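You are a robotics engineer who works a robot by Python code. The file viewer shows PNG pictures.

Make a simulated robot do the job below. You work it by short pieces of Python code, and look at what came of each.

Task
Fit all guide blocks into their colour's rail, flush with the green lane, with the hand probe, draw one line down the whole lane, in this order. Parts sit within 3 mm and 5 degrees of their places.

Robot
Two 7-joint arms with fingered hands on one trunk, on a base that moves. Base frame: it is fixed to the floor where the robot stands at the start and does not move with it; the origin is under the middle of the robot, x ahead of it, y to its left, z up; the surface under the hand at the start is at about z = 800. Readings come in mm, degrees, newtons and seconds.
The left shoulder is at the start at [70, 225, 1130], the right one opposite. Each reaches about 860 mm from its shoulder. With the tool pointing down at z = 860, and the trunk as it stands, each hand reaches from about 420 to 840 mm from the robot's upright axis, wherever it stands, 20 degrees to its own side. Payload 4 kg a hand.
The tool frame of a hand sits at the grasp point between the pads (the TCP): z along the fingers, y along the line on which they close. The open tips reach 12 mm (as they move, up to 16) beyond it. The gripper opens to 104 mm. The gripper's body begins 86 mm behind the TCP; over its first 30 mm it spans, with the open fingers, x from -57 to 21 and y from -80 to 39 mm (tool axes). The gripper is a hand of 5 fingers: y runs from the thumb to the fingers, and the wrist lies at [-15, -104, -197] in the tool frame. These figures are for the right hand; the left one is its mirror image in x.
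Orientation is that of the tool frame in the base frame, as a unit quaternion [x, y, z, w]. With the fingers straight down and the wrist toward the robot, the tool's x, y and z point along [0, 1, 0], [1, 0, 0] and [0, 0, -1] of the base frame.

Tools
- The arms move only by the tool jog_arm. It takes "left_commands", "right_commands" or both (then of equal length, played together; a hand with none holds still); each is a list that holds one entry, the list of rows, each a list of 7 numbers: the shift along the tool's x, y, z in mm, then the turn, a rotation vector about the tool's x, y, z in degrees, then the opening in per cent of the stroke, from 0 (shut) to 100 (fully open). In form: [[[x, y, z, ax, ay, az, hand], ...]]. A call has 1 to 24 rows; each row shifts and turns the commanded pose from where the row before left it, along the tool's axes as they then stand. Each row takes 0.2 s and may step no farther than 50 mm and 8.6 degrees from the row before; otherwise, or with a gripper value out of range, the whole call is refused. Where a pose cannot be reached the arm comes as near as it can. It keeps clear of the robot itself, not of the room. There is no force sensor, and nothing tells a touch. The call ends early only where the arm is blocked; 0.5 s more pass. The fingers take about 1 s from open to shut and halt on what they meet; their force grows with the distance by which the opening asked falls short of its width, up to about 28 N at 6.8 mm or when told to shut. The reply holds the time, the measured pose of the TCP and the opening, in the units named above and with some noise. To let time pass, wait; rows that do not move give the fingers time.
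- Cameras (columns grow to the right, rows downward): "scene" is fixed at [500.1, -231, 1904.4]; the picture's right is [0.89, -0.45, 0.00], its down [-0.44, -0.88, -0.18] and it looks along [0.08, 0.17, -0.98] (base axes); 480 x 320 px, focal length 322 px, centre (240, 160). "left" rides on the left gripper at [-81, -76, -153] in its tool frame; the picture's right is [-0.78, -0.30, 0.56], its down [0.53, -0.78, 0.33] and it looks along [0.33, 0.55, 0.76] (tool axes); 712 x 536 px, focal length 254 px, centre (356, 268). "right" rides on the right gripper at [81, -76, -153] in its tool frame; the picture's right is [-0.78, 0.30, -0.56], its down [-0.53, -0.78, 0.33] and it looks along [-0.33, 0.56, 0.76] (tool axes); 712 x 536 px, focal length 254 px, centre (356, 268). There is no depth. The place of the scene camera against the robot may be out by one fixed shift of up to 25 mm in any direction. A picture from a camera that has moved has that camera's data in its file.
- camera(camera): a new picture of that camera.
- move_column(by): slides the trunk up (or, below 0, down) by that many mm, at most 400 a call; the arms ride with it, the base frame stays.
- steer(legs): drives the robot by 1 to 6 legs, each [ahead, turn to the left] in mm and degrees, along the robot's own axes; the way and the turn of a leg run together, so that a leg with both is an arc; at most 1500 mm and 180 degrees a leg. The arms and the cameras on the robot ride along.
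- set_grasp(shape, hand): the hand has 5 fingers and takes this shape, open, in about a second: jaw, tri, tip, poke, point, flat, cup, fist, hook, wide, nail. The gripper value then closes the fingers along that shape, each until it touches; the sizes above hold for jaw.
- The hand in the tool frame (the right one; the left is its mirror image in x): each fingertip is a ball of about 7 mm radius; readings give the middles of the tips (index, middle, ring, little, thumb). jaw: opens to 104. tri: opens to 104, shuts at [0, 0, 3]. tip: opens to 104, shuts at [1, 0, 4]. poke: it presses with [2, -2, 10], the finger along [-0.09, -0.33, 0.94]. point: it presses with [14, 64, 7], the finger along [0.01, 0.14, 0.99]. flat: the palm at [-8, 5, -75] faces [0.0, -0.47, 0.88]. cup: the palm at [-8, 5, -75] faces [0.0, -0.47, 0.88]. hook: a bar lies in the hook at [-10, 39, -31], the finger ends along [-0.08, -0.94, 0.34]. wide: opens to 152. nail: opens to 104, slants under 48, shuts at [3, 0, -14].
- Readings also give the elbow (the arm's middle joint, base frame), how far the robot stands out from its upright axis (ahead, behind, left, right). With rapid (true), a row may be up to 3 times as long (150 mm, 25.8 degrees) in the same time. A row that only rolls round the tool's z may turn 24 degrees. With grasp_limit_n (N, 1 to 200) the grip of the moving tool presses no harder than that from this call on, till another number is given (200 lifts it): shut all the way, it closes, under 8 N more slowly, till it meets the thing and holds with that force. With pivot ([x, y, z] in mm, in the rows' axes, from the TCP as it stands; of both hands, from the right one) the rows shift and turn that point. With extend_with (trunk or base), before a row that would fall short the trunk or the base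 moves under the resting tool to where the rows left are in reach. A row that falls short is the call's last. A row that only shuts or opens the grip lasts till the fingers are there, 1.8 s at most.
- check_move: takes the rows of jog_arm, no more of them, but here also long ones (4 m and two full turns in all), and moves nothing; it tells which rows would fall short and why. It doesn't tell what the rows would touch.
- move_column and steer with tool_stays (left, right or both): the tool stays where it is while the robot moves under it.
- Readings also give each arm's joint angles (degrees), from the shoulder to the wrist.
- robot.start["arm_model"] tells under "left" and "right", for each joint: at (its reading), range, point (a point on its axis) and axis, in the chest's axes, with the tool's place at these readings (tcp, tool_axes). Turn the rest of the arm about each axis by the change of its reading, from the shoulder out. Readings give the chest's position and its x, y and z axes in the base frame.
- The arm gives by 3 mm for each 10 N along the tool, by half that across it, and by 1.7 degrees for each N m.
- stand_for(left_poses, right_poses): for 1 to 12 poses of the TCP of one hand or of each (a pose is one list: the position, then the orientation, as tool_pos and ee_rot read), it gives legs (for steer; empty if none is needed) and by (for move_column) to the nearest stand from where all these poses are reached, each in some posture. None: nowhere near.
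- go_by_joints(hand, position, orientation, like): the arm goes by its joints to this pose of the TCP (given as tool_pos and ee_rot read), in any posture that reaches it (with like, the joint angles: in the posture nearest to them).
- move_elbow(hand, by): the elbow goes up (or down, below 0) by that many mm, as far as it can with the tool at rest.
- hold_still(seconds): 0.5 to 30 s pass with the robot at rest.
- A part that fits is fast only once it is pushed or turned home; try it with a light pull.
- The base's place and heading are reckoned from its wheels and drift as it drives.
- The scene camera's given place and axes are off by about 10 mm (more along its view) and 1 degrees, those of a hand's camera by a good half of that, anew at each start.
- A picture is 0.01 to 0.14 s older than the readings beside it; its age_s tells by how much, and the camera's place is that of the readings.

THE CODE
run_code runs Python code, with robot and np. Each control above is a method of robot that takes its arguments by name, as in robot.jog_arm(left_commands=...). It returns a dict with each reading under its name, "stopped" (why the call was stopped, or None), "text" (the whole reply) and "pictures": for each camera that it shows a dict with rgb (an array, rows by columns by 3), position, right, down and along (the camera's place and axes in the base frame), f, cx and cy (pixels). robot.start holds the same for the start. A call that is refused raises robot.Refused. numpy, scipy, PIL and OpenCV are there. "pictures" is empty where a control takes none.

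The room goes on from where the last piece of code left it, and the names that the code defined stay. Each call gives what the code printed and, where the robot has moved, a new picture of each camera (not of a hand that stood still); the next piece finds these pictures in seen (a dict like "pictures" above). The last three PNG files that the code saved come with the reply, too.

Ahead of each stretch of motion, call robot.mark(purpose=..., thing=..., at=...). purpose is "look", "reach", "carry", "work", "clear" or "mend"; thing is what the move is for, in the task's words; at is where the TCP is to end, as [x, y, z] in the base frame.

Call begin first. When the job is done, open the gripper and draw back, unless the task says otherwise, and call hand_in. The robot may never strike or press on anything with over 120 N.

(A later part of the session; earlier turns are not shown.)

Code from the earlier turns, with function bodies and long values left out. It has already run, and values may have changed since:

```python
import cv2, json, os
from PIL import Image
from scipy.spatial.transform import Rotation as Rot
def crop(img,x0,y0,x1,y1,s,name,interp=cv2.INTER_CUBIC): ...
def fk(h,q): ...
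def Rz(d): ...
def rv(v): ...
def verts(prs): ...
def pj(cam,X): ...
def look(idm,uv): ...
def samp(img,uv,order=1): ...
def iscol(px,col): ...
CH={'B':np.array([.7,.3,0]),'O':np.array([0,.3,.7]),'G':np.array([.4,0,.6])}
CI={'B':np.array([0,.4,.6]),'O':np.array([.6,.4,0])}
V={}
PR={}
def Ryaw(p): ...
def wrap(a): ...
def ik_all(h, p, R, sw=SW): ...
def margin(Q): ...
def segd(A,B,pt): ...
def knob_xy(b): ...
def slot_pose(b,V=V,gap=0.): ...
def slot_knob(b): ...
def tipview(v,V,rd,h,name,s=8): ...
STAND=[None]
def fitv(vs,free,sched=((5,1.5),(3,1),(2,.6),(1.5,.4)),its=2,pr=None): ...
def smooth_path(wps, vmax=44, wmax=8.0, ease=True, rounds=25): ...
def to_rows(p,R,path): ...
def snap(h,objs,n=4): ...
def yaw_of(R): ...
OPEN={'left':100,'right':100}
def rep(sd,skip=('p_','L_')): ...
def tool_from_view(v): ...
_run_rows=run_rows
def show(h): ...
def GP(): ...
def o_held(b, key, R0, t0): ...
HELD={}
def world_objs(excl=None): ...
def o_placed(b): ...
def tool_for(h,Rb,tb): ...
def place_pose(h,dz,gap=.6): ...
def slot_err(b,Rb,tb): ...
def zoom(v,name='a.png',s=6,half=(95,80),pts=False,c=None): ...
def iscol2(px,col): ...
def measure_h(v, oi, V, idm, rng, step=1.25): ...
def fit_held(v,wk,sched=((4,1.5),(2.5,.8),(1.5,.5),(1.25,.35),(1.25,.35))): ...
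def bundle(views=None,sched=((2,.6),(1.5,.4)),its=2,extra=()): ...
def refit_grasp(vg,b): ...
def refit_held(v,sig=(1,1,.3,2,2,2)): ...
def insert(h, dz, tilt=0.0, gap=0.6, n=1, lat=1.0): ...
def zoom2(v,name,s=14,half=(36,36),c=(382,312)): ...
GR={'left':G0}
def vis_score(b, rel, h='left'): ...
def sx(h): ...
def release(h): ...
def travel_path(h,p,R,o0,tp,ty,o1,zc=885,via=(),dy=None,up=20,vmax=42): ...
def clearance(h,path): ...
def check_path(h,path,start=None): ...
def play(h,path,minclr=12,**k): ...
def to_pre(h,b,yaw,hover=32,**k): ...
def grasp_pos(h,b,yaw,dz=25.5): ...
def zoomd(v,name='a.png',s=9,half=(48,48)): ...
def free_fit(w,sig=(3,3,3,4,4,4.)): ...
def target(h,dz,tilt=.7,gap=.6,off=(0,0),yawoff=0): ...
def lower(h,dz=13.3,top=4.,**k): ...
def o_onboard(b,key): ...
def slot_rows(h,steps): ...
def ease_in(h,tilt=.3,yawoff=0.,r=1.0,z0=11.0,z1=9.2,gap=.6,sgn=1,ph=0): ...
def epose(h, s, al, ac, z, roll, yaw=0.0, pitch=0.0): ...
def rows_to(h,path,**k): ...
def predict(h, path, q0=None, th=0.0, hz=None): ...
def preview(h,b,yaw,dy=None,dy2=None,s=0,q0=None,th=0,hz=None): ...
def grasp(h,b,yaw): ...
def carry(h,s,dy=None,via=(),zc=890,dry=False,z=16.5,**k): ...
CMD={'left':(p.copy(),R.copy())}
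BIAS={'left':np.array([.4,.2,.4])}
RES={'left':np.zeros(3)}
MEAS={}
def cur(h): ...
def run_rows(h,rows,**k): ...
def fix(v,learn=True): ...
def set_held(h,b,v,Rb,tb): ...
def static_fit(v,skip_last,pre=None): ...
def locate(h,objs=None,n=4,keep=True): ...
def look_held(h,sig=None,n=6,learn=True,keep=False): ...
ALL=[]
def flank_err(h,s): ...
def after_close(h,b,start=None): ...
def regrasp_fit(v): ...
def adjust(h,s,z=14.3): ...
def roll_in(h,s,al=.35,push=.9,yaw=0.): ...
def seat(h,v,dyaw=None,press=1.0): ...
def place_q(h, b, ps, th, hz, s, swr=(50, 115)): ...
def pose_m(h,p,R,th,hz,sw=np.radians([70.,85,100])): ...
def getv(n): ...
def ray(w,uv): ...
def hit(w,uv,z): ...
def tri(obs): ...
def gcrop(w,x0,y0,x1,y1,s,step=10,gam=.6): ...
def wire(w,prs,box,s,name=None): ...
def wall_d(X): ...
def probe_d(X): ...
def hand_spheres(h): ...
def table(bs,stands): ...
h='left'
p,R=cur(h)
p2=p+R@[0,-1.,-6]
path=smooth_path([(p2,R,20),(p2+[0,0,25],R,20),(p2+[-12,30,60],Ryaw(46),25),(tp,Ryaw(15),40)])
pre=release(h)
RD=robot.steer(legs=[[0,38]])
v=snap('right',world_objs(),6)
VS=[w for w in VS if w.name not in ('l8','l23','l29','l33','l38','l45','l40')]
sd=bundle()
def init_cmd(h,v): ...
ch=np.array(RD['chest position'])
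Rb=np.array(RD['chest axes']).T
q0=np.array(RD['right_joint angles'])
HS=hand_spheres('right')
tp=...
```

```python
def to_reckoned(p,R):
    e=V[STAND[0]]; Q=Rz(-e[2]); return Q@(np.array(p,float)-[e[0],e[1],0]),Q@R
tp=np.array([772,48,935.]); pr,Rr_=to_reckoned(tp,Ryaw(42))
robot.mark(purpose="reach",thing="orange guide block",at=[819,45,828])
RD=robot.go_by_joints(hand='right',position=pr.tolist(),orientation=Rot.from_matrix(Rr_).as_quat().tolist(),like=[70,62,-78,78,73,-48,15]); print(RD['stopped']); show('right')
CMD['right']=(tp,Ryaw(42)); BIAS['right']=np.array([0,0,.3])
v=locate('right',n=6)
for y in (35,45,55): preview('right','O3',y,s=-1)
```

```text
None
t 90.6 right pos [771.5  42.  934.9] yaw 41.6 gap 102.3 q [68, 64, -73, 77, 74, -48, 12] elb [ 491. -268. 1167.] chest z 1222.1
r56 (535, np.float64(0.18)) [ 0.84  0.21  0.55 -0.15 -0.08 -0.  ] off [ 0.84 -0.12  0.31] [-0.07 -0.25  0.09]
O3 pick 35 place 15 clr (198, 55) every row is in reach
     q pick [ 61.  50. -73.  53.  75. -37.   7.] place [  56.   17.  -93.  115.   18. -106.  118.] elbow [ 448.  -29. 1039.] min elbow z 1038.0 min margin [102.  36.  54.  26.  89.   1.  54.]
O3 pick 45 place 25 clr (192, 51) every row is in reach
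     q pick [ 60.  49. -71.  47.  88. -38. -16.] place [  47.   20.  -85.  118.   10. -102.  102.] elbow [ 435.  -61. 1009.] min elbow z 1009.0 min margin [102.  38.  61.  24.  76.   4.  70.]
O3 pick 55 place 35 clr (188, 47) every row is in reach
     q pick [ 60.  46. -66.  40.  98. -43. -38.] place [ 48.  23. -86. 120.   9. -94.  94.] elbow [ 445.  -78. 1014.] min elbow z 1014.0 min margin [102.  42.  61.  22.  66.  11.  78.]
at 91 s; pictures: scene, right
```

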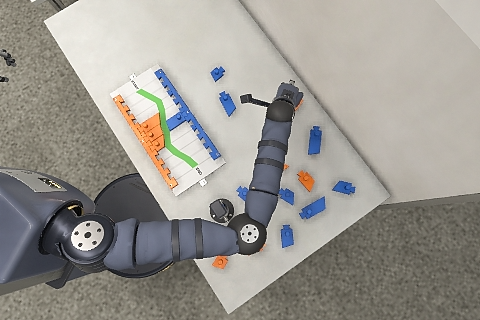

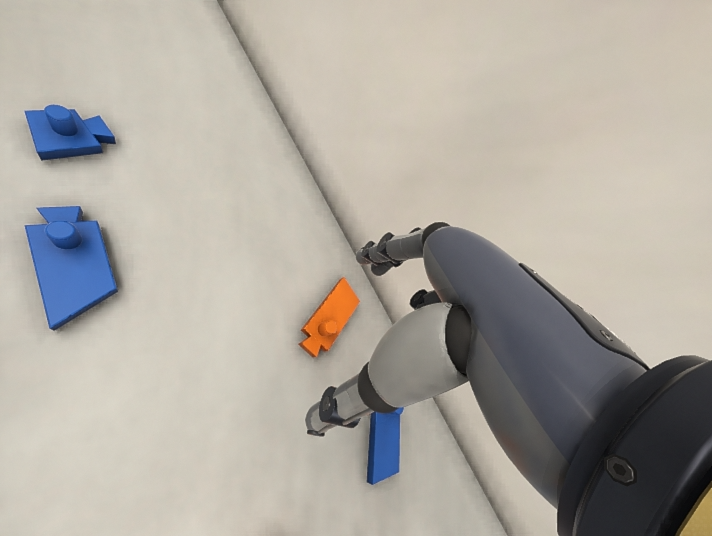

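```python
def chest_world():
    e=V[STAND[0]]; Q=Rz(e[2]); return Q@np.array(RD['chest position'],float)+[e[0],e[1],0],Q@np.array(RD['chest axes']).T
def predict(h,path,q0=None,th=0.,hz=None):
    q=np.array(RD[h+'_joint angles'] if q0 is None else q0,float); ch,Rb=chest_world(); out=[]
    if hz is not None: ch=np.array([0,0,1130.+hz]); Rb=Rz(th)
    S=Rb@[70,225*sx(h),0]+ch; ts=np.linspace(0,1,14)[:,None]
    for p,R,o in path:
        Q,E,Wp=ik_all(h,(p-ch)@Rb,Rb.T@R,np.radians(np.arange(-180,180,1.)))
        if len(Q)==0: out.append(np.full(11,np.nan)); continue
        m=margin(Q); c=((Q-q)**2).sum(1)+20*(np.maximum(2-m,0)**2).sum(1); i=c.argmin(); q=Q[i]; e=Rb@E[i]+ch; w=Rb@Wp+ch
        X=np.vstack([S+(e-S)*ts,e+(w-e)*ts]); out.append(np.r_[q,e,probe_d(X).min()-52])
    return np.array(out)
def full_path(h,b,yaw,dy=None,dy2=None,s=0,via1=None,via2=None,start=None):
    p,R=start or cur(h); g=grasp_pos(h,b,yaw); d=float(wrap(slot_pose(b)[1]-V['p_'+b][2])) if dy2 is None else dy2; k=np.r_[slot_knob(b),V['brd'][3]+25]
    A=Rz(slot_pose(b)[1]); Qr=A@rv([-7*s,0,0])@A.T
    P1=travel_path(h,p,R,32,g+[0,0,32],yaw,32,dy=dy,via=via1 or ())+[(g,Ryaw(yaw),32)]
    P2=travel_path(h,g,Ryaw(yaw),6,k+[0,0,20],yaw+d,6,dy=d,via=via2 or (),zc=890)+[(k+[0,0,14],Qr@Ryaw(yaw+d),6),(k,Ryaw(yaw+d),6)]
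    return P1,P2,d
def preview(h,b,yaw,dy=None,dy2=None,s=0,q0=None,th=0,hz=None,via1=None,via2=None,start=None,chk=True):
    P1,P2,d=full_path(h,b,yaw,dy,dy2,s,via1,via2,start); F=predict(h,P1+P2,q0,th,hz)
    print(b,'pick',yaw,'place',round(wrap(yaw+d)),'rel',round(float(wrap(yaw-V['p_'+b][2]))),'rows',len(P1),len(P2),'hand clr',clearance(h,P1),clearance(h,P2),'arm clr',np.nanmin(F[:len(P1),10]).round(0),np.nanmin(F[len(P1):,10]).round(0),'UNREACHABLE' if np.isnan(F).any() else '',check_path(h,P1+P2)[:200] if hz is None and chk and q0 is None else '')
    print('     q pick',F[len(P1)-1,:7].round(0),'place',F[-2,:7].round(0),'elbow',F[-2,7:10].round(0),'min margin',np.nanmin(margin(F[:,:7]),0).round(0)); return F,P2[-1]
for y in (45,55): preview('right','O3',y,s=-1)
p,R=cur('right'); ch,Rb=chest_world(); Q,E,_=ik_all('right',(p-ch)@Rb,Rb.T@R,np.radians([70.,55]))
for q,e in zip(Q,E):
    if q[1]<90 and q[5]<0:
        print('elbow start',(Rb@e+ch).round(0))
        for y in (45,55): preview('right','O3',y,s=-1,q0=q)
```

```text
O3 pick 45 place 25 rel 17 rows 6 18 hand clr (253, 51) (194, 51) arm clr 98.0 35.0  every row is in reach
     q pick [ 58.  49. -67.  48.  86. -39. -15.] place [  46.   20.  -84.  118.    8. -102.  100.] elbow [ 432.  -63. 1002.] min margin [101.  39.  63.  23.  78.   5.  72.]
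O3 pick 55 place 35 rel 27 rows 6 18 hand clr (254, 47) (190, 47) arm clr 95.0 14.0  every row is in reach
     q pick [ 59.  47. -63.  41.  96. -44. -37.] place [ 43.  23. -81. 120.   6. -95.  90.] elbow [433. -85. 997.] min margin [101.  42.  65.  21.  68.  12.  82.]
elbow start [ 505. -247. 1237.]
O3 pick 45 place 25 rel 17 rows 6 18 hand clr (253, 51) (194, 51) arm clr 143.0 138.0  
     q pick [  74.   50. -103.   48.  112.  -28.  -19.] place [  69.   18. -107.  118.   25.  -95.  123.] elbow [ 479.  -12. 1103.] min margin [70. 37. 29. 23. 52. 15. 49.]
O3 pick 55 place 35 rel 27 rows 6 18 hand clr (254, 47) (190, 47) arm clr 133.0 116.0  
     q pick [ 71.  48. -96.  41. 123. -36. -42.] place [  67.   22. -105.  120.   19.  -90.  112.] elbow [ 484.  -36. 1093.] min margin [70. 41. 29. 21. 41. 20. 60.]
elbow start [ 508. -224. 1278.]
O3 pick 45 place 25 rel 17 rows 6 18 hand clr (253, 51) (194, 51) arm clr 157.0 169.0  
     q pick [  80.   49. -117.   48.  125.  -25.  -23.] place [  82.   13. -119.  118.   33.  -89.  135.] elbow [ 481.   25. 1166.] min margin [56. 32.  5. 23. 39. 24. 37.]
O3 pick 55 place 35 rel 27 rows 6 18 hand clr (254, 47) (190, 47) arm clr 145.0 158.0  
     q pick [  75.   48. -107.   41.  134.  -33.  -45.] place [  78.   18. -116.  120.   25.  -86.  123.] elbow [ 491.   -5. 1145.] min margin [56. 38.  5. 21. 30. 27. 49.]
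at 91 s; pictures: scene
```

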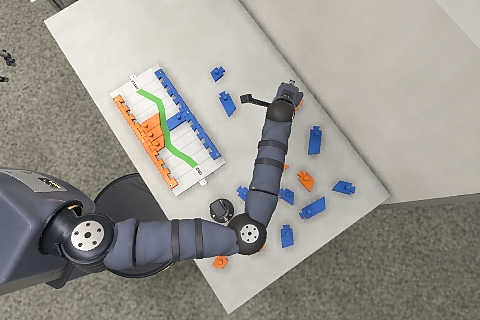

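```python
def play(h,path,minclr=12,armclr=35,**k):
    t=check_path(h,path); c=clearance(h,path); F=predict(h,path); ac=np.nanmin(F[:,10])
    if 'every row' not in t or min(c)<minclr or ac<armclr: raise Exception('not played: %d rows, %s, clearance %s arm %.0f'%(len(path),t,c,ac))
    p,R=cur(h); rows=to_rows(p,R,path); n=int(np.ceil(len(rows)/24)); m=int(np.ceil(len(rows)/n))
    for i in range(0,len(rows),m): r=run_rows(h,rows[i:i+m],**k)
    print(len(rows),'rows, clearance probe/wall',c,'arm',round(ac),'forecast q',F[-1,:7].round(0)); show(h)
RD=robot.move_elbow(hand='right',by=70); show('right')
g=grasp_pos('right','O3',50); p,R=cur('right')
play('right',smooth_path([(p,R,100),(g+[-8,0,55],Ryaw(50),32),(g+[0,0,32],Ryaw(50),32)],vmax=22))
v=locate('right',n=6)
sd=bundle(); rep(sd,('p_','L_','v_','q_')); print(fix(v,False),knob_xy('O3'))
tipview(v,V,v.rd,'right','a.png')
```

```text
t 92.1 right pos [771.5  41.8 935. ] yaw 41.5 gap 102.3 q [98, 63, -117, 77, 88, -34, 15] elb [ 502. -256. 1228.] chest z 1218.1
6 rows, clearance probe/wall (264, 49) arm 158 forecast q [  78.   53. -103.   50.  115.  -33.  -25.]
t 93.7 right pos [815.1  36.2 859.4] yaw 49.5 gap 36.4 q [78, 53, -103, 52, 114, -33, -24] elb [ 514. -204. 1172.] chest z 1218.2
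r57 (413, np.float64(0.2)) [ 1.73  1.47  0.5  -0.1  -0.04  0.02] off [-0.67 -0.98  0.22] [-0.35 -0.03 -0.01]
bundle 24 26862 0.159
m_scene [ -0.23  -4.46 -19.57   0.07  -0.76  -0.16] [3.63 2.99 1.17 0.15 0.18 0.05]
m_right [-0.04 -2.61  6.39  0.32  0.92 -0.2 ] [0.55 0.48 0.86 0.06 0.06 0.07]
m_left [-0.87  4.84  4.55  0.51  0.38  0.15] [0.51 0.33 0.68 0.03 0.03 0.04]
zt [802.09] [0.88]
blk [38.72 10.67 14.86 23.61 14.03 15.46  7.68 18.09] [0.03 0.04 0.12 0.08 0.03 0.06 0.05 0.07]
brd [397.3  190.33   8.04 811.55] [0.18 0.18 0.04 0.88]
rail [ 40.01  74.    11.56  16.    24.76  13.88  30.   200.05] [0.01 0.03 0.04 0.04 0.06 0.02 0.02 0.06]
lane [-10.13  10.01  29.85  19.89  -0.1  -10.01 -30.08 -20.18  -0.16   9.97  24.06] [0.08 0.04 0.03 0.03 0.04 0.05 0.04 0.03 0.03 0.05 0.03]
e_scene [ 0.07  0.22 -0.04  0.    0.  ] [0.04 0.04 0.08 0.2  0.2 ]
e_right [-0.03  0.05 -0.08  0.02  0.14] [0.02 0.02 0.05 0.06 0.06]
e_left [-0.15 -0.03 -0.09  0.06  0.01] [0.02 0.02 0.02 0.02 0.03]
st1 [1.59 0.06 0.49] [0.56 1.09 0.08]
off [-0.71 -0.88 -0.1 ] [-0.28 -0.01  0.01] [818.4  45.4]
at 94 s; pictures: scene, right, a.png
```

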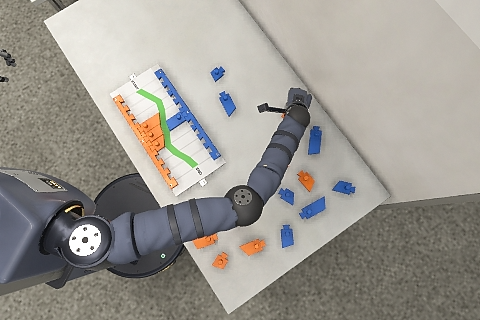

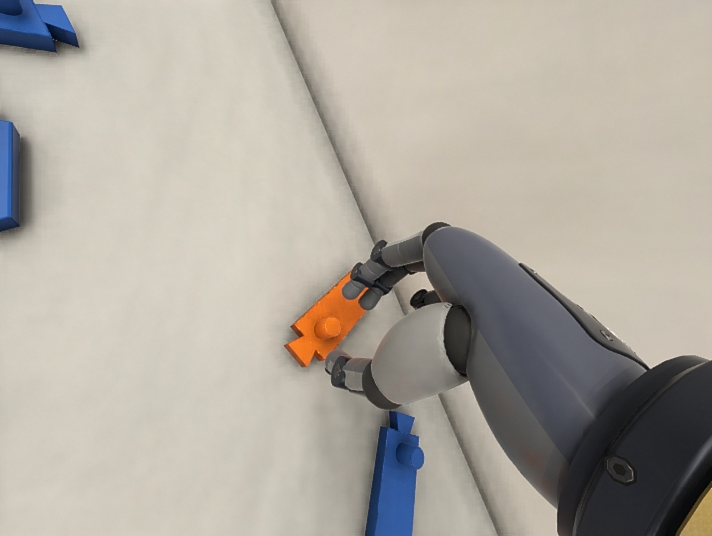

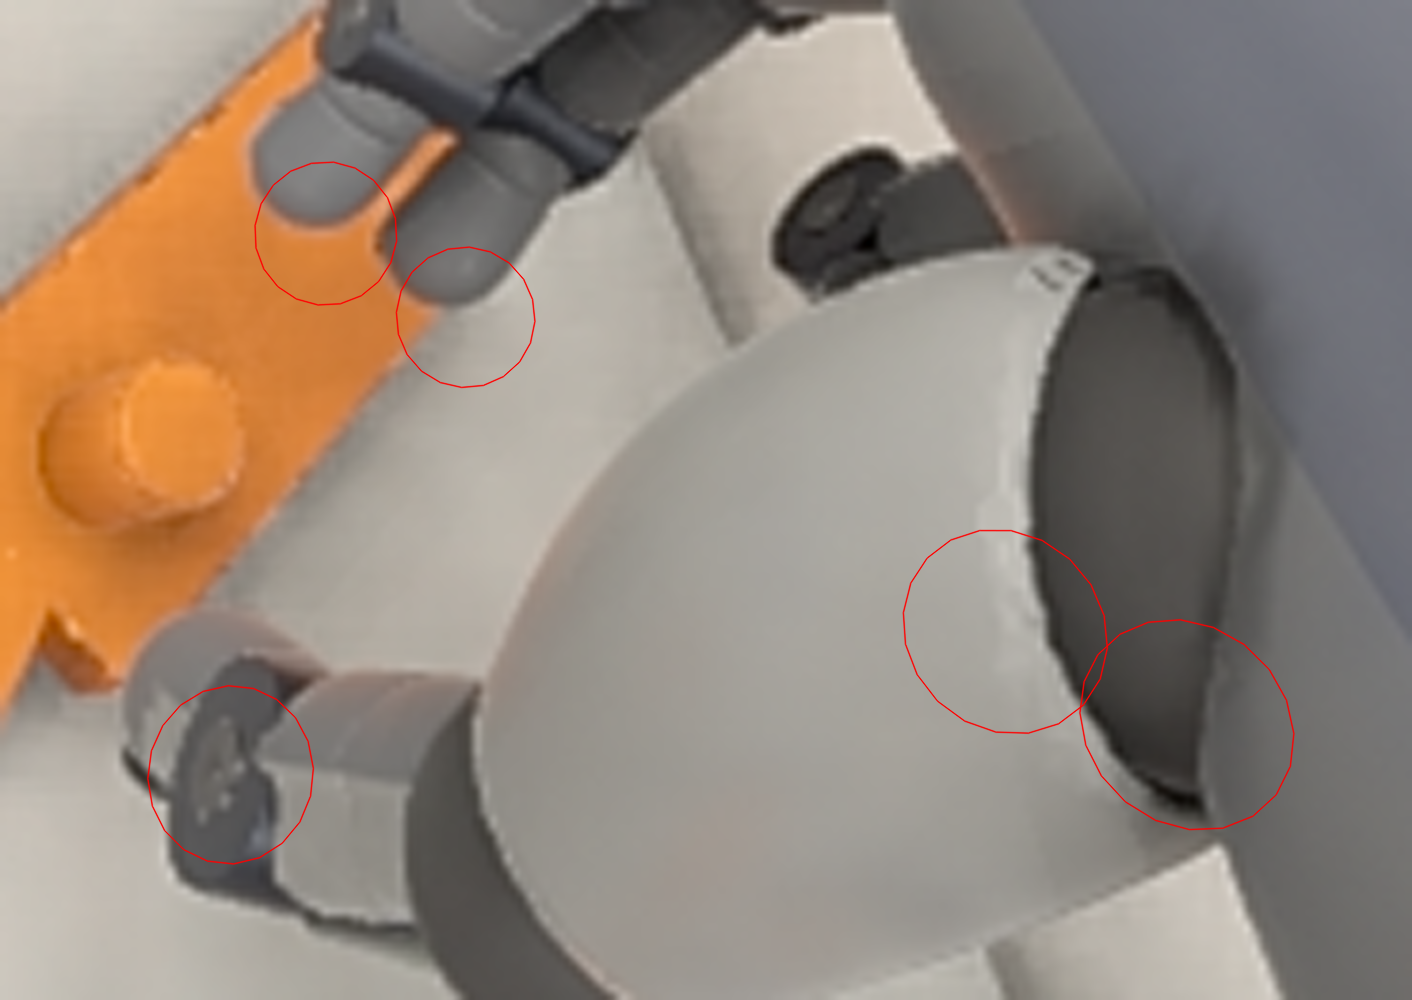

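```python
p,R=tool_from_view(v); print(pj(v.cam(V),np.array(v.rd['right_fingertips'])[:2]@R.T+p),'seen: about (349.5,290) and (367,300)')
_fix=fix
def fix(v,learn=True):
    s=_fix(v,learn); h=v.cn
    if learn: CMD[h]=(CMD[h][0],rv(.3*np.clip(v.drot,-.3,.3))@CMD[h][1])
    return s
CMD['right']=(CMD['right'][0],rv([-.15,-.08,.03])@CMD['right'][1]); BIAS['right']=np.array([-.1,-.4,.3])
vg=grasp('right','O3',50); zoom(vg,'a.png',7,(80,80),True)
```

```text
[[351.09 290.72]
 [369.26 301.61]] seen: about (349.5,290) and (367,300)
t 95.9 right pos [819.5  37.6 826.9] yaw 49.4 gap 8.9 q [74, 50, -102, 46, 119, -31, -30] elb [ 513. -187. 1154.] chest z 1218.0
   tips [8.9, 11.8, 4.1] [-9.3, 8.7, 2.5] [-0.1, -12.0, 1.2]
   fit 143 0.14 knob in tool [1.61 0.25 4.95] sd z 0.39
r59 (166, np.float64(0.16)) [-0.98  0.27  0.61  0.    0.03 -0.03] off [1.82 0.16 0.18] [-0.18 -0.05 -0.09] shifted by [0.76 0.28 1.34]
at 96 s; pictures: scene, right, a.png
```

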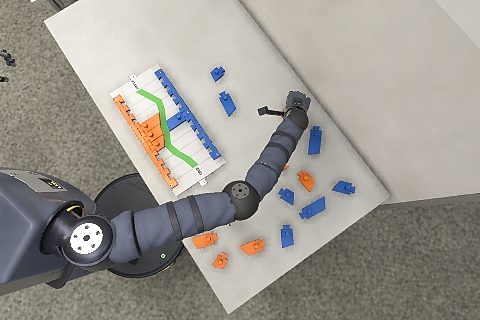

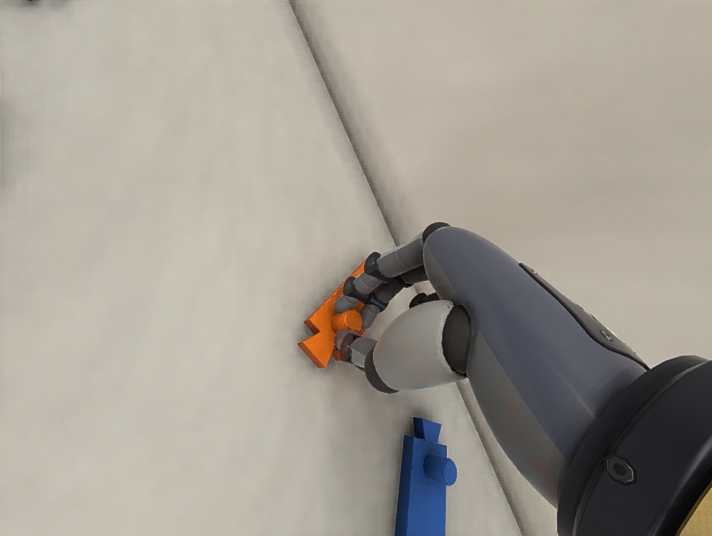

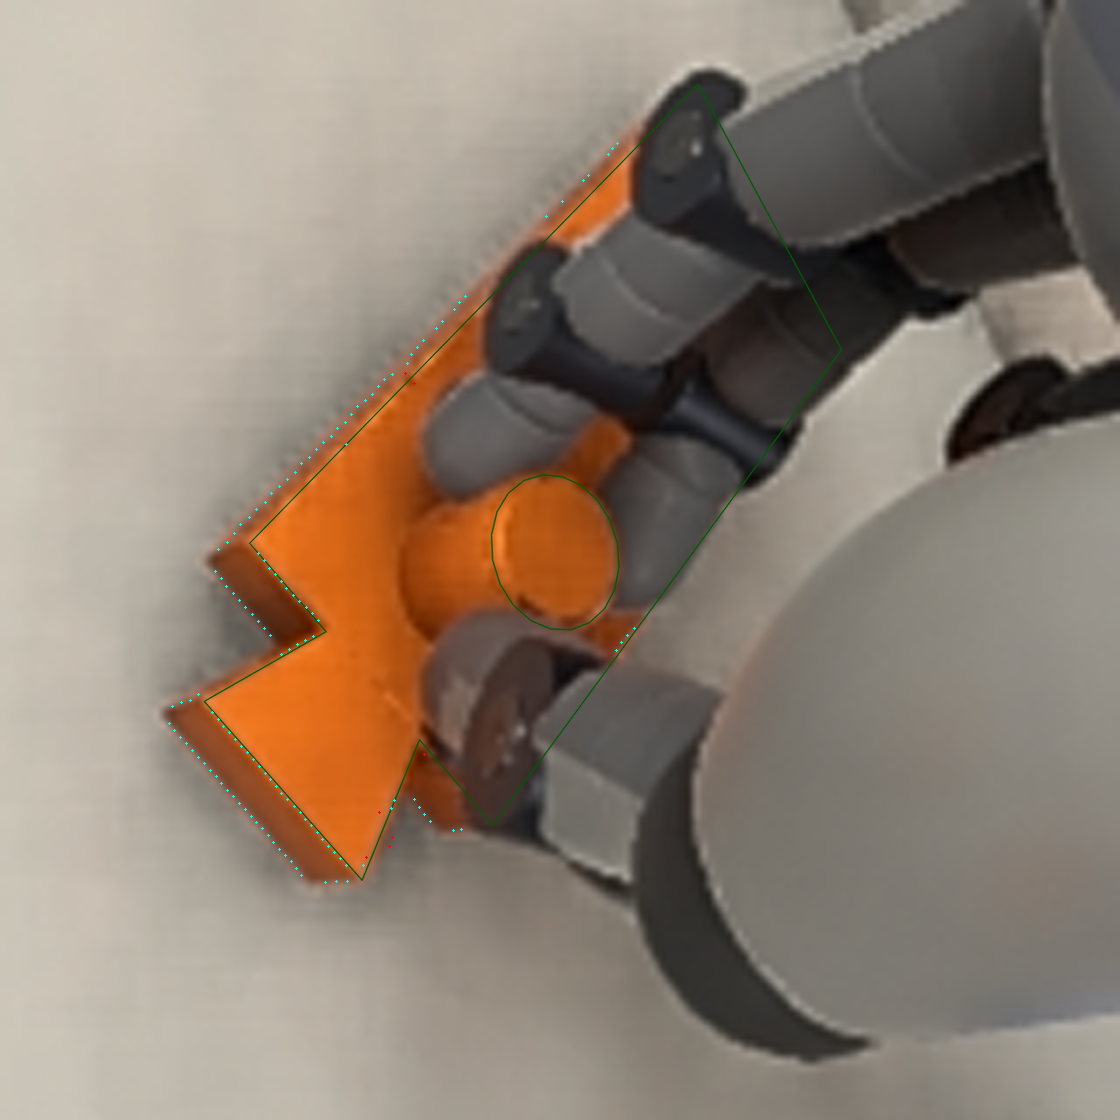

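```python
v=carry('right',-1); VS.append(v); zoom(v,'a.png',7,(80,80),True)
```

```text
17 rows, clearance probe/wall (183, 49) arm 123 forecast q [  68.   20. -104.  120.   23.  -95.  118.]
t 99.8 right pos [333.1 255.8 851.9] yaw 27.7 gap 8.3 q [73, 19, -110, 120, 26, -92, 123] elb [ 488.  -16. 1122.] chest z 1218.8
r60 (1086, np.float64(0.2)) [-0.75 -0.07  0.37  0.02 -0.04  0.04] off [ 1.93  0.41 -2.15] [0.03 0.21 0.15]
   held 108 0.16 moved in hand [-0.31 -0.51 -0.07 -3.38  3.57 -0.57] sd [0.11 0.18 0.24 0.95 0.45 0.47]
   vs slot: along 0.46 across 0.06 up 16.54 | roll 4.22 pitch 4.18 yaw -0.69
   low flank: along 0.34 toward low side -0.15 height 16.35
at 100 s; pictures: scene, right, a.png
```

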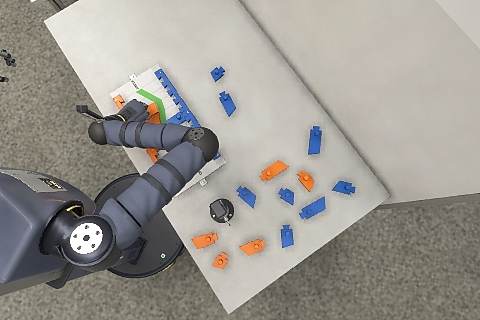

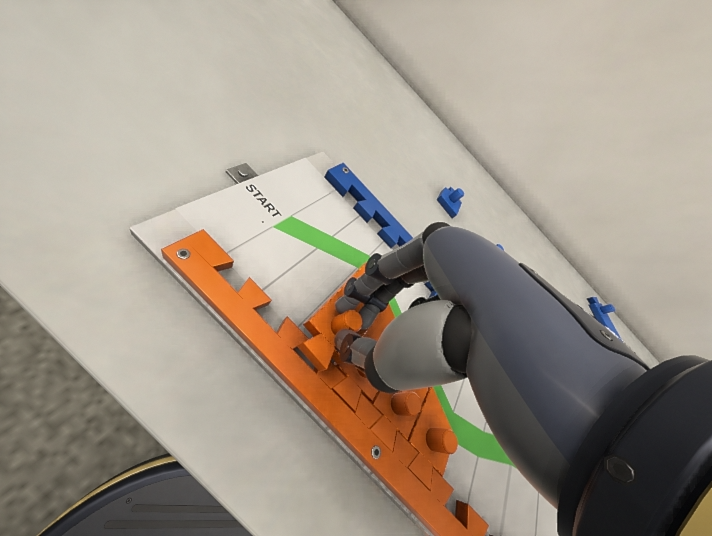

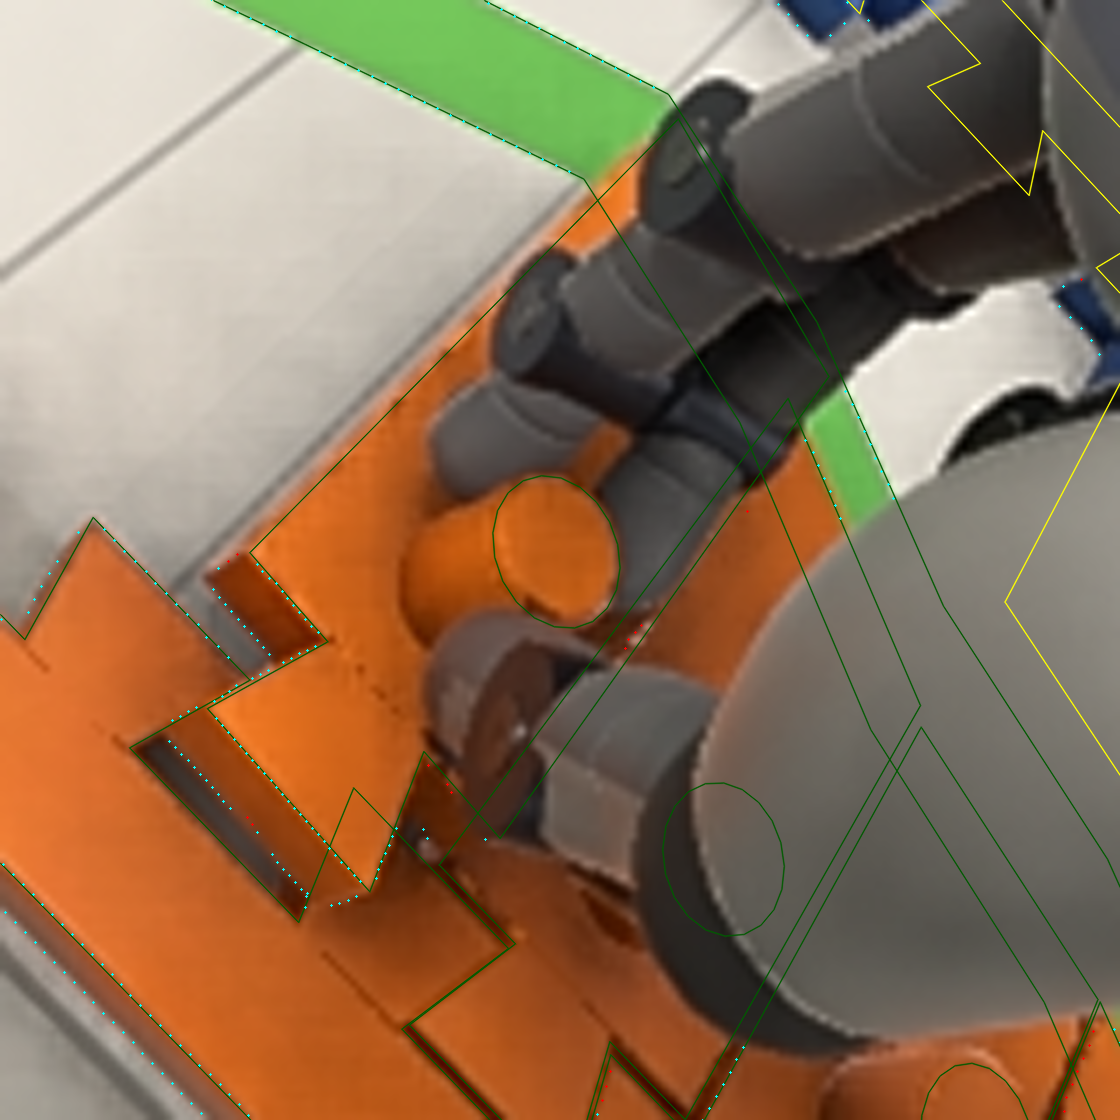

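```python
def measure_h(v,oi,V,idm,rng,step=1.25):
    o=v.objs[oi]; cam=v.cam(V); img=v.img
    prs,R,t=o.fn(V); X=verts(prs)@R.T+t; U=pj(cam,X); cl=(cam[1]-t)@R
    poly=prs[0][0]; n=len(poly); d=np.roll(poly,-1,0)-poly; ff=((cl[:2]-poly)*np.stack([d[:,1],-d[:,0]],1)).sum(1)>0; E=[]
    for i in range(n):
        j=(i+1)%n
        if ff[i]: E+=[(i,j,0),(n+i,n+j,1)]
        else: E.append((n+i,n+j,0))
        if ff[i]!=ff[j]: E.append((j,n+j,0) if ff[i] else (n+j,j,0))
    I=[];J=[];Tt=[];K=[];N=[]
    for i,j,k in E:
        d=U[j]-U[i]; l=np.linalg.norm(d)
        if l<3.5: continue
        m=max(1,int((l-2.6)/step)); ts=(1.3+(np.arange(m)+.5)*(l-2.6)/m)/l
        for tt in ts: I.append(i);J.append(j);Tt.append(tt);K.append(k);N.append([-d[1]/l,d[0]/l])
    I,J,Tt,K,N=map(np.array,(I,J,Tt,K,N)); uv=pj(cam,X[I]*(1-Tt[:,None])+X[J]*Tt[:,None]); me=(oi+1)*100
    i1,i2,o1,o2=[look(idm,uv+a*N) for a in (-.7,-2.2,.7,2.2)]
    same=np.array([False]+[q.col==o.col for q in v.objs])[o1//100]
    ok=np.where(K==0,(i1//100==oi+1)&((i1==i2)|(~same&(i2//100==oi+1)))&(o1//100!=oi+1)&(o1==o2),(i1==me+2)&(i2==me+2)&(o1==me+1)&(o2==me+1))
    I,J,Tt,K,N,uv,o1,same=[a[ok] for a in (I,J,Tt,K,N,uv,o1,same)]
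    ds=np.arange(-rng-2.25,rng+2.26,.25); tg=np.stack([N[:,1],-N[:,0]],1); pp=uv[:,None]+ds[None,:,None]*N[:,None]
    px=(samp(img,pp)+samp(img,pp+.5*tg[:,None])+samp(img,pp-.5*tg[:,None]))/3
    lum=px@[.3,.59,.11]; ch=px@CH[o.col]
    def grad(s): g=np.zeros_like(s); g[:,3:-3]=s[:,6:]-s[:,:-6]; return g
    gc=grad(ch); gi=grad(px@CI[o.col]); ci=iscol2(px,o.col); mid=len(ds)//2
    pol=np.where(lum[:,mid+7:mid+11].mean(1)>lum[:,mid-10:mid-6].mean(1),1,-1)[:,None]
    dark=(~same)&(ch[:,mid+7:mid+11].mean(1)-ch[:,mid-10:mid-6].mean(1)<22)
    g=np.where(K[:,None]==1,-gi,np.where(same[:,None],gi*pol,np.where(dark[:,None],-grad(px@([1,-.3,-.7] if o.col=='O' else [-.7,-.3,1.])),gc)))
    val=np.zeros_like(ci); val[:,8:-8]=np.where(same[:,None],ci[:,:-16]&ci[:,16:],iscol(px,o.col)[:,:-16]&~ci[:,16:]&(px[:,16:].mean(-1)>35))
    val[:,12:]&=ci[:,:-12]|ci[:,4:-8]
    gg=np.where(val,g,0); k=gg.argmax(1); ar=np.arange(len(k)); gm=gg[ar,k]
    good=(gm>np.where(same,9,14))&(g[ar,k]>=g[ar,np.maximum(k-1,0)])&(g[ar,k]>=g[ar,np.minimum(k+1,len(ds)-1)])
    kk=np.clip(k[:,None]+np.arange(-5,6),0,len(ds)-1); w=np.maximum(g[ar[:,None],kk]-.4*gm[:,None],0)+1e-9
    dd=(w*ds[kk]).sum(1)/w.sum(1); K=np.where(same|dark,1,0)
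    return dict(I=I[good],J=J[good],T=Tt[good],K=K[good],N=N[good],M=(uv+dd[:,None]*N)[good])
SIGH=(1.5,1.5,.25,3,4,6)
HELD['right']=GR['right']; refit_held(v,SIGH); flank_err('right',-1)
v=adjust('right',-1,16); zoom(v,'a.png',7,(80,80),True)
```

```text
held 158 0.27 moved in hand [-0.27 -0.55 -0.13 -4.27  3.14 -0.73] sd [0.11 0.2  0.24 0.59 0.47 0.11]
   vs slot: along 0.60 across -0.27 up 16.37 | roll 3.27 pitch 3.88 yaw -0.83
   low flank: along 0.46 toward low side 0.17 height 16.31
t 100.7 right pos [330.1 256.2 855.2] yaw 28.2 gap 9.0 q [72, 18, -112, 122, 19, -94, 126] elb [ 483.  -16. 1116.] chest z 1218.8
r61 (1030, np.float64(0.17)) [ 1.18  0.27 -1.47  0.03  0.03 -0.01] off [ 1.39  0.92 -0.67] [ 0.1   0.17 -0.06]
   held 150 0.19 moved in hand [-0.06 -0.03  0.04 -4.56  3.23  0.39] sd [0.12 0.18 0.24 0.54 0.42 0.11]
   vs slot: along 1.14 across 1.88 up 17.22 | roll 6.87 pitch 0.45 yaw -0.15
   low flank: along 1.11 toward low side -1.96 height 16.13
at 101 s; pictures: scene, right, a.png
```

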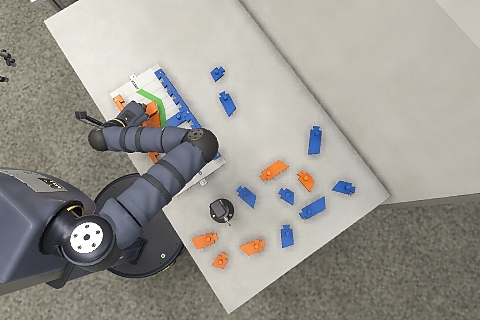

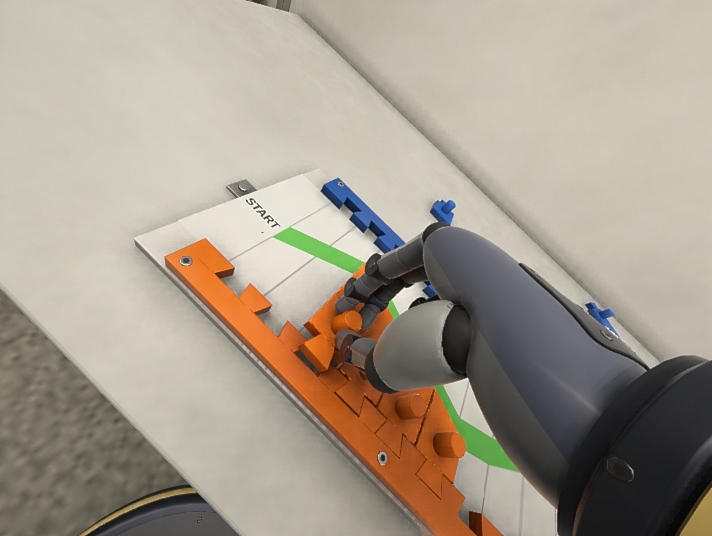

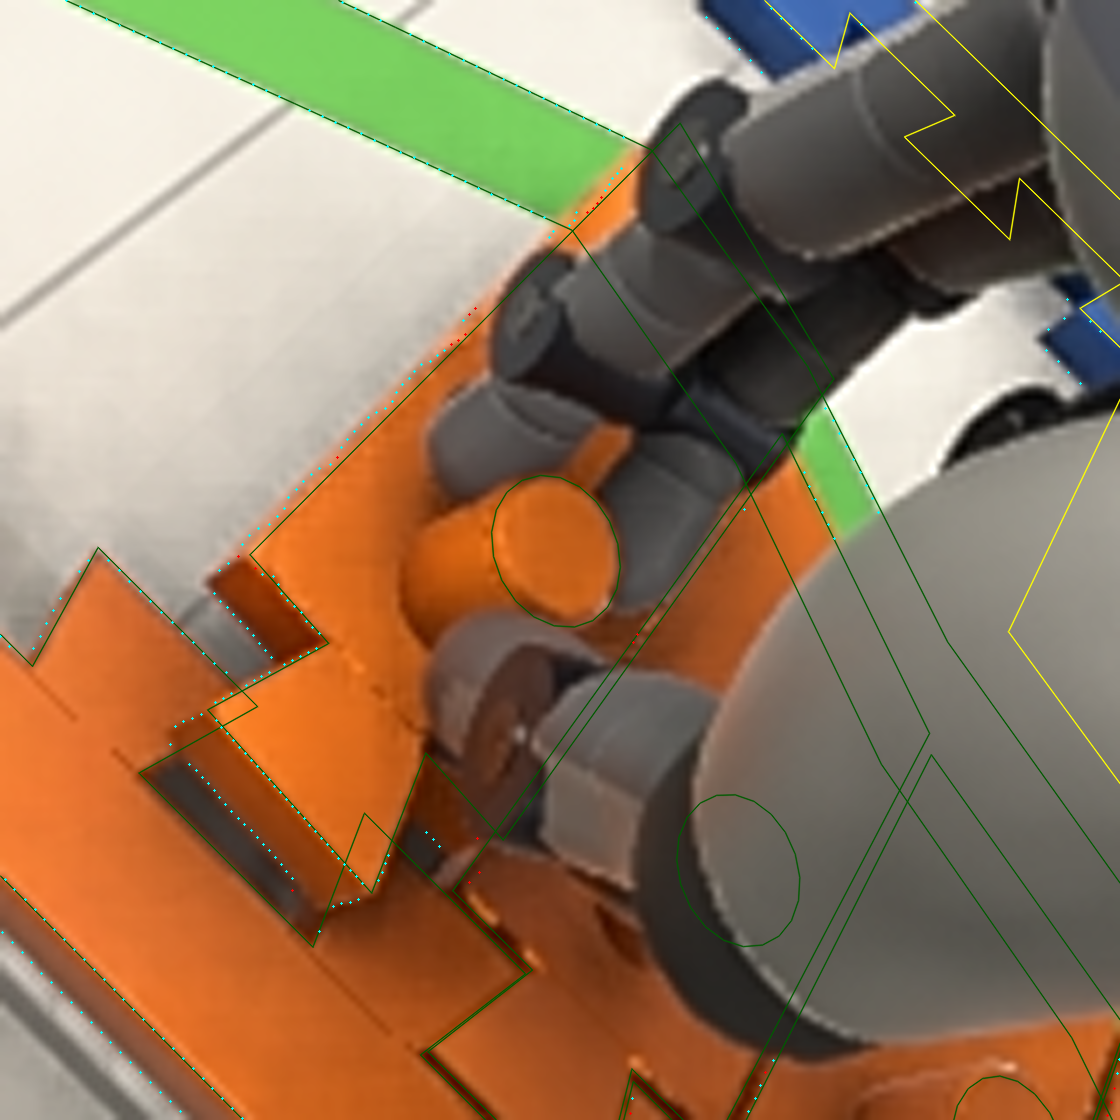

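```python
PK={'left':.3,'right':.2}; LASTD={'left':0,'right':0}
def run_rows(h,rows,**k):
    p,R=CMD[h]; p0=p.copy(); r=_run_rows(h,rows,**k)
    for w in rows: p=p+R@np.array(w[:3]); R=R@rv(w[3:6])
    CMD[h]=(p,R); OPEN[h]=rows[-1][6]; RES[h]=np.zeros(3); d=np.linalg.norm(p-p0); LASTD[h]=d; PK[h]+=.04+.7*min(1,d/300)
    if r['stopped']: raise Exception('stopped: '+str(r['stopped']))
    return r
def fix(v,learn=True):
    h=v.cn; MEAS[h]=tool_from_view(v); v.dr=MEAS[h][0]-CMD[h][0]-BIAS[h]
    v.drot=np.degrees(Rot.from_matrix(MEAS[h][1]@CMD[h][1].T).as_rotvec())
    if learn:
        K=PK[h]/(PK[h]+(.9 if LASTD[h]>40 else .3)); BIAS[h]=BIAS[h]+K*np.clip(v.dr,-2.5,2.5); PK[h]*=1-K
        CMD[h]=(CMD[h][0],rv(.25*np.clip(v.drot,-.3,.3))@CMD[h][1])
    return 'off %s %s'%(v.dr.round(2),v.drot.round(2))
RES['right']=np.zeros(3); BIAS['right']=MEAS['right'][0]-CMD['right'][0]+[0.1,-.15,-.3]
v=roll_in('right',-1); zoomd(v)
```

```text
t 102.6 right pos [328.8 255.5 845.8] yaw 29.1 gap 9.0 q [73, 15, -112, 118, 25, -96, 122] elb [ 476.    5. 1118.] chest z 1220.8
r62 (1046, np.float64(0.16)) [ 0.49  0.48 -0.41 -0.09  0.08  0.03] off [-0.71 -1.34  2.37] [ 0.03 -0.19  0.2 ]
   held 142 0.26 moved in hand [ 0.41  0.46 -0.04 -3.81 -2.65  0.33] sd [0.15 0.25 0.24 0.76 0.5  0.14]
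   vs slot: along 1.98 across -1.19 up 6.77 | roll -0.05 pitch -6.09 yaw 0.76
at 103 s; pictures: scene, right, a.png
```

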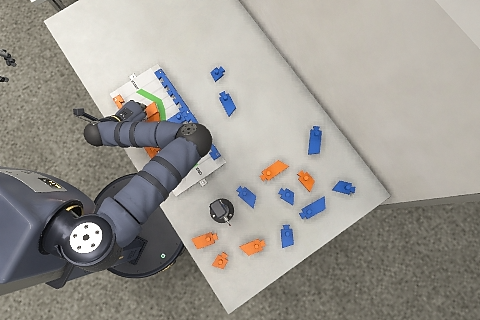

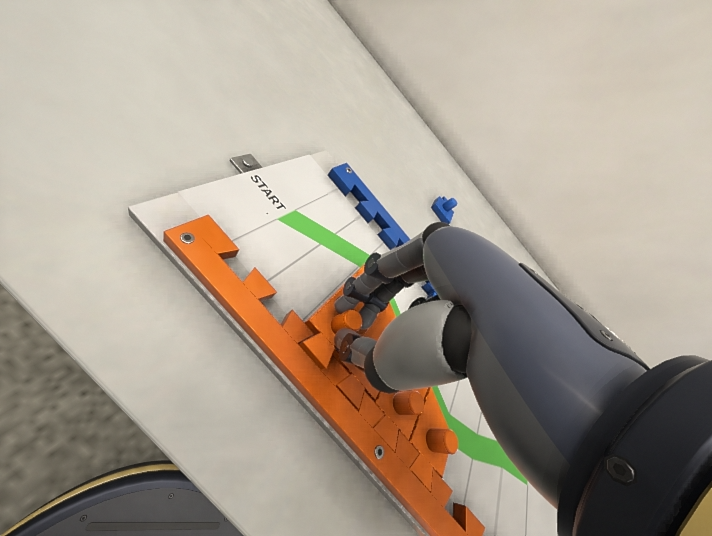

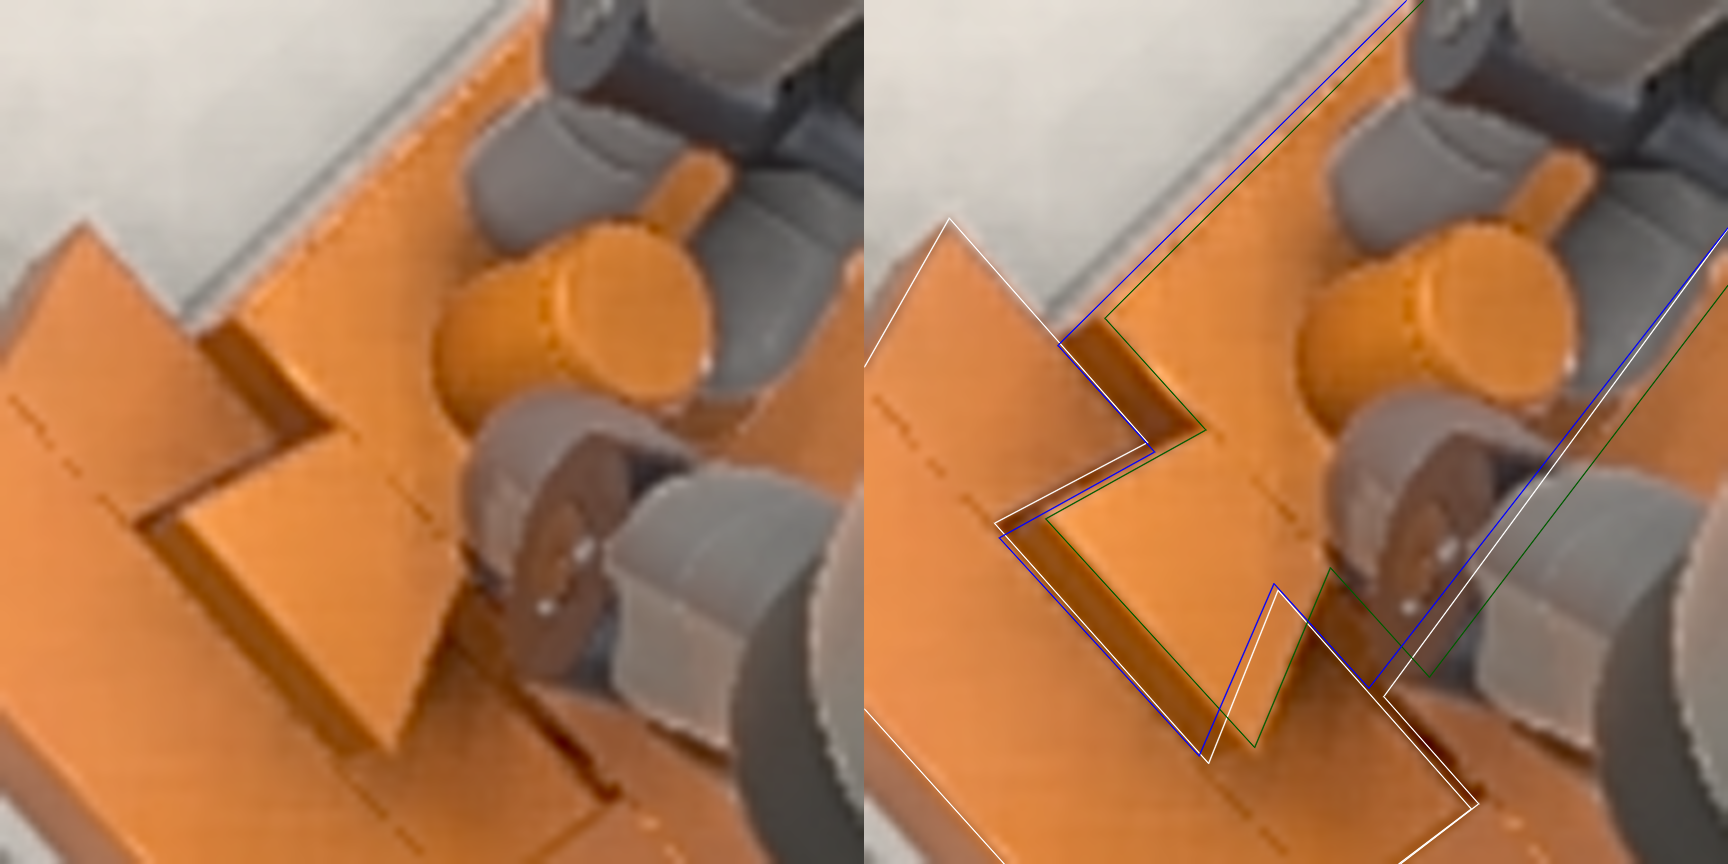

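```python
def side(ws,box,s,name='a.png'):
    ims=[crop((w.img/255)**.8*255,*box,s,name) for w in ws]
    for im,w in zip(ims,ws):
        cv2.putText(im,w.name,(5,25),0,.8,(255,0,0),2)
        for x in range(0,im.shape[1],int(10*s)):
            for y in range(0,im.shape[0],int(10*s)): cv2.circle(im,(x,y),1,(0,255,255),-1)
    Image.fromarray(np.hstack(ims)).save(name)
side(ALL[-2:],(285,250,405,385),7.5)
```

```text
at 103 s; pictures: a.png
```

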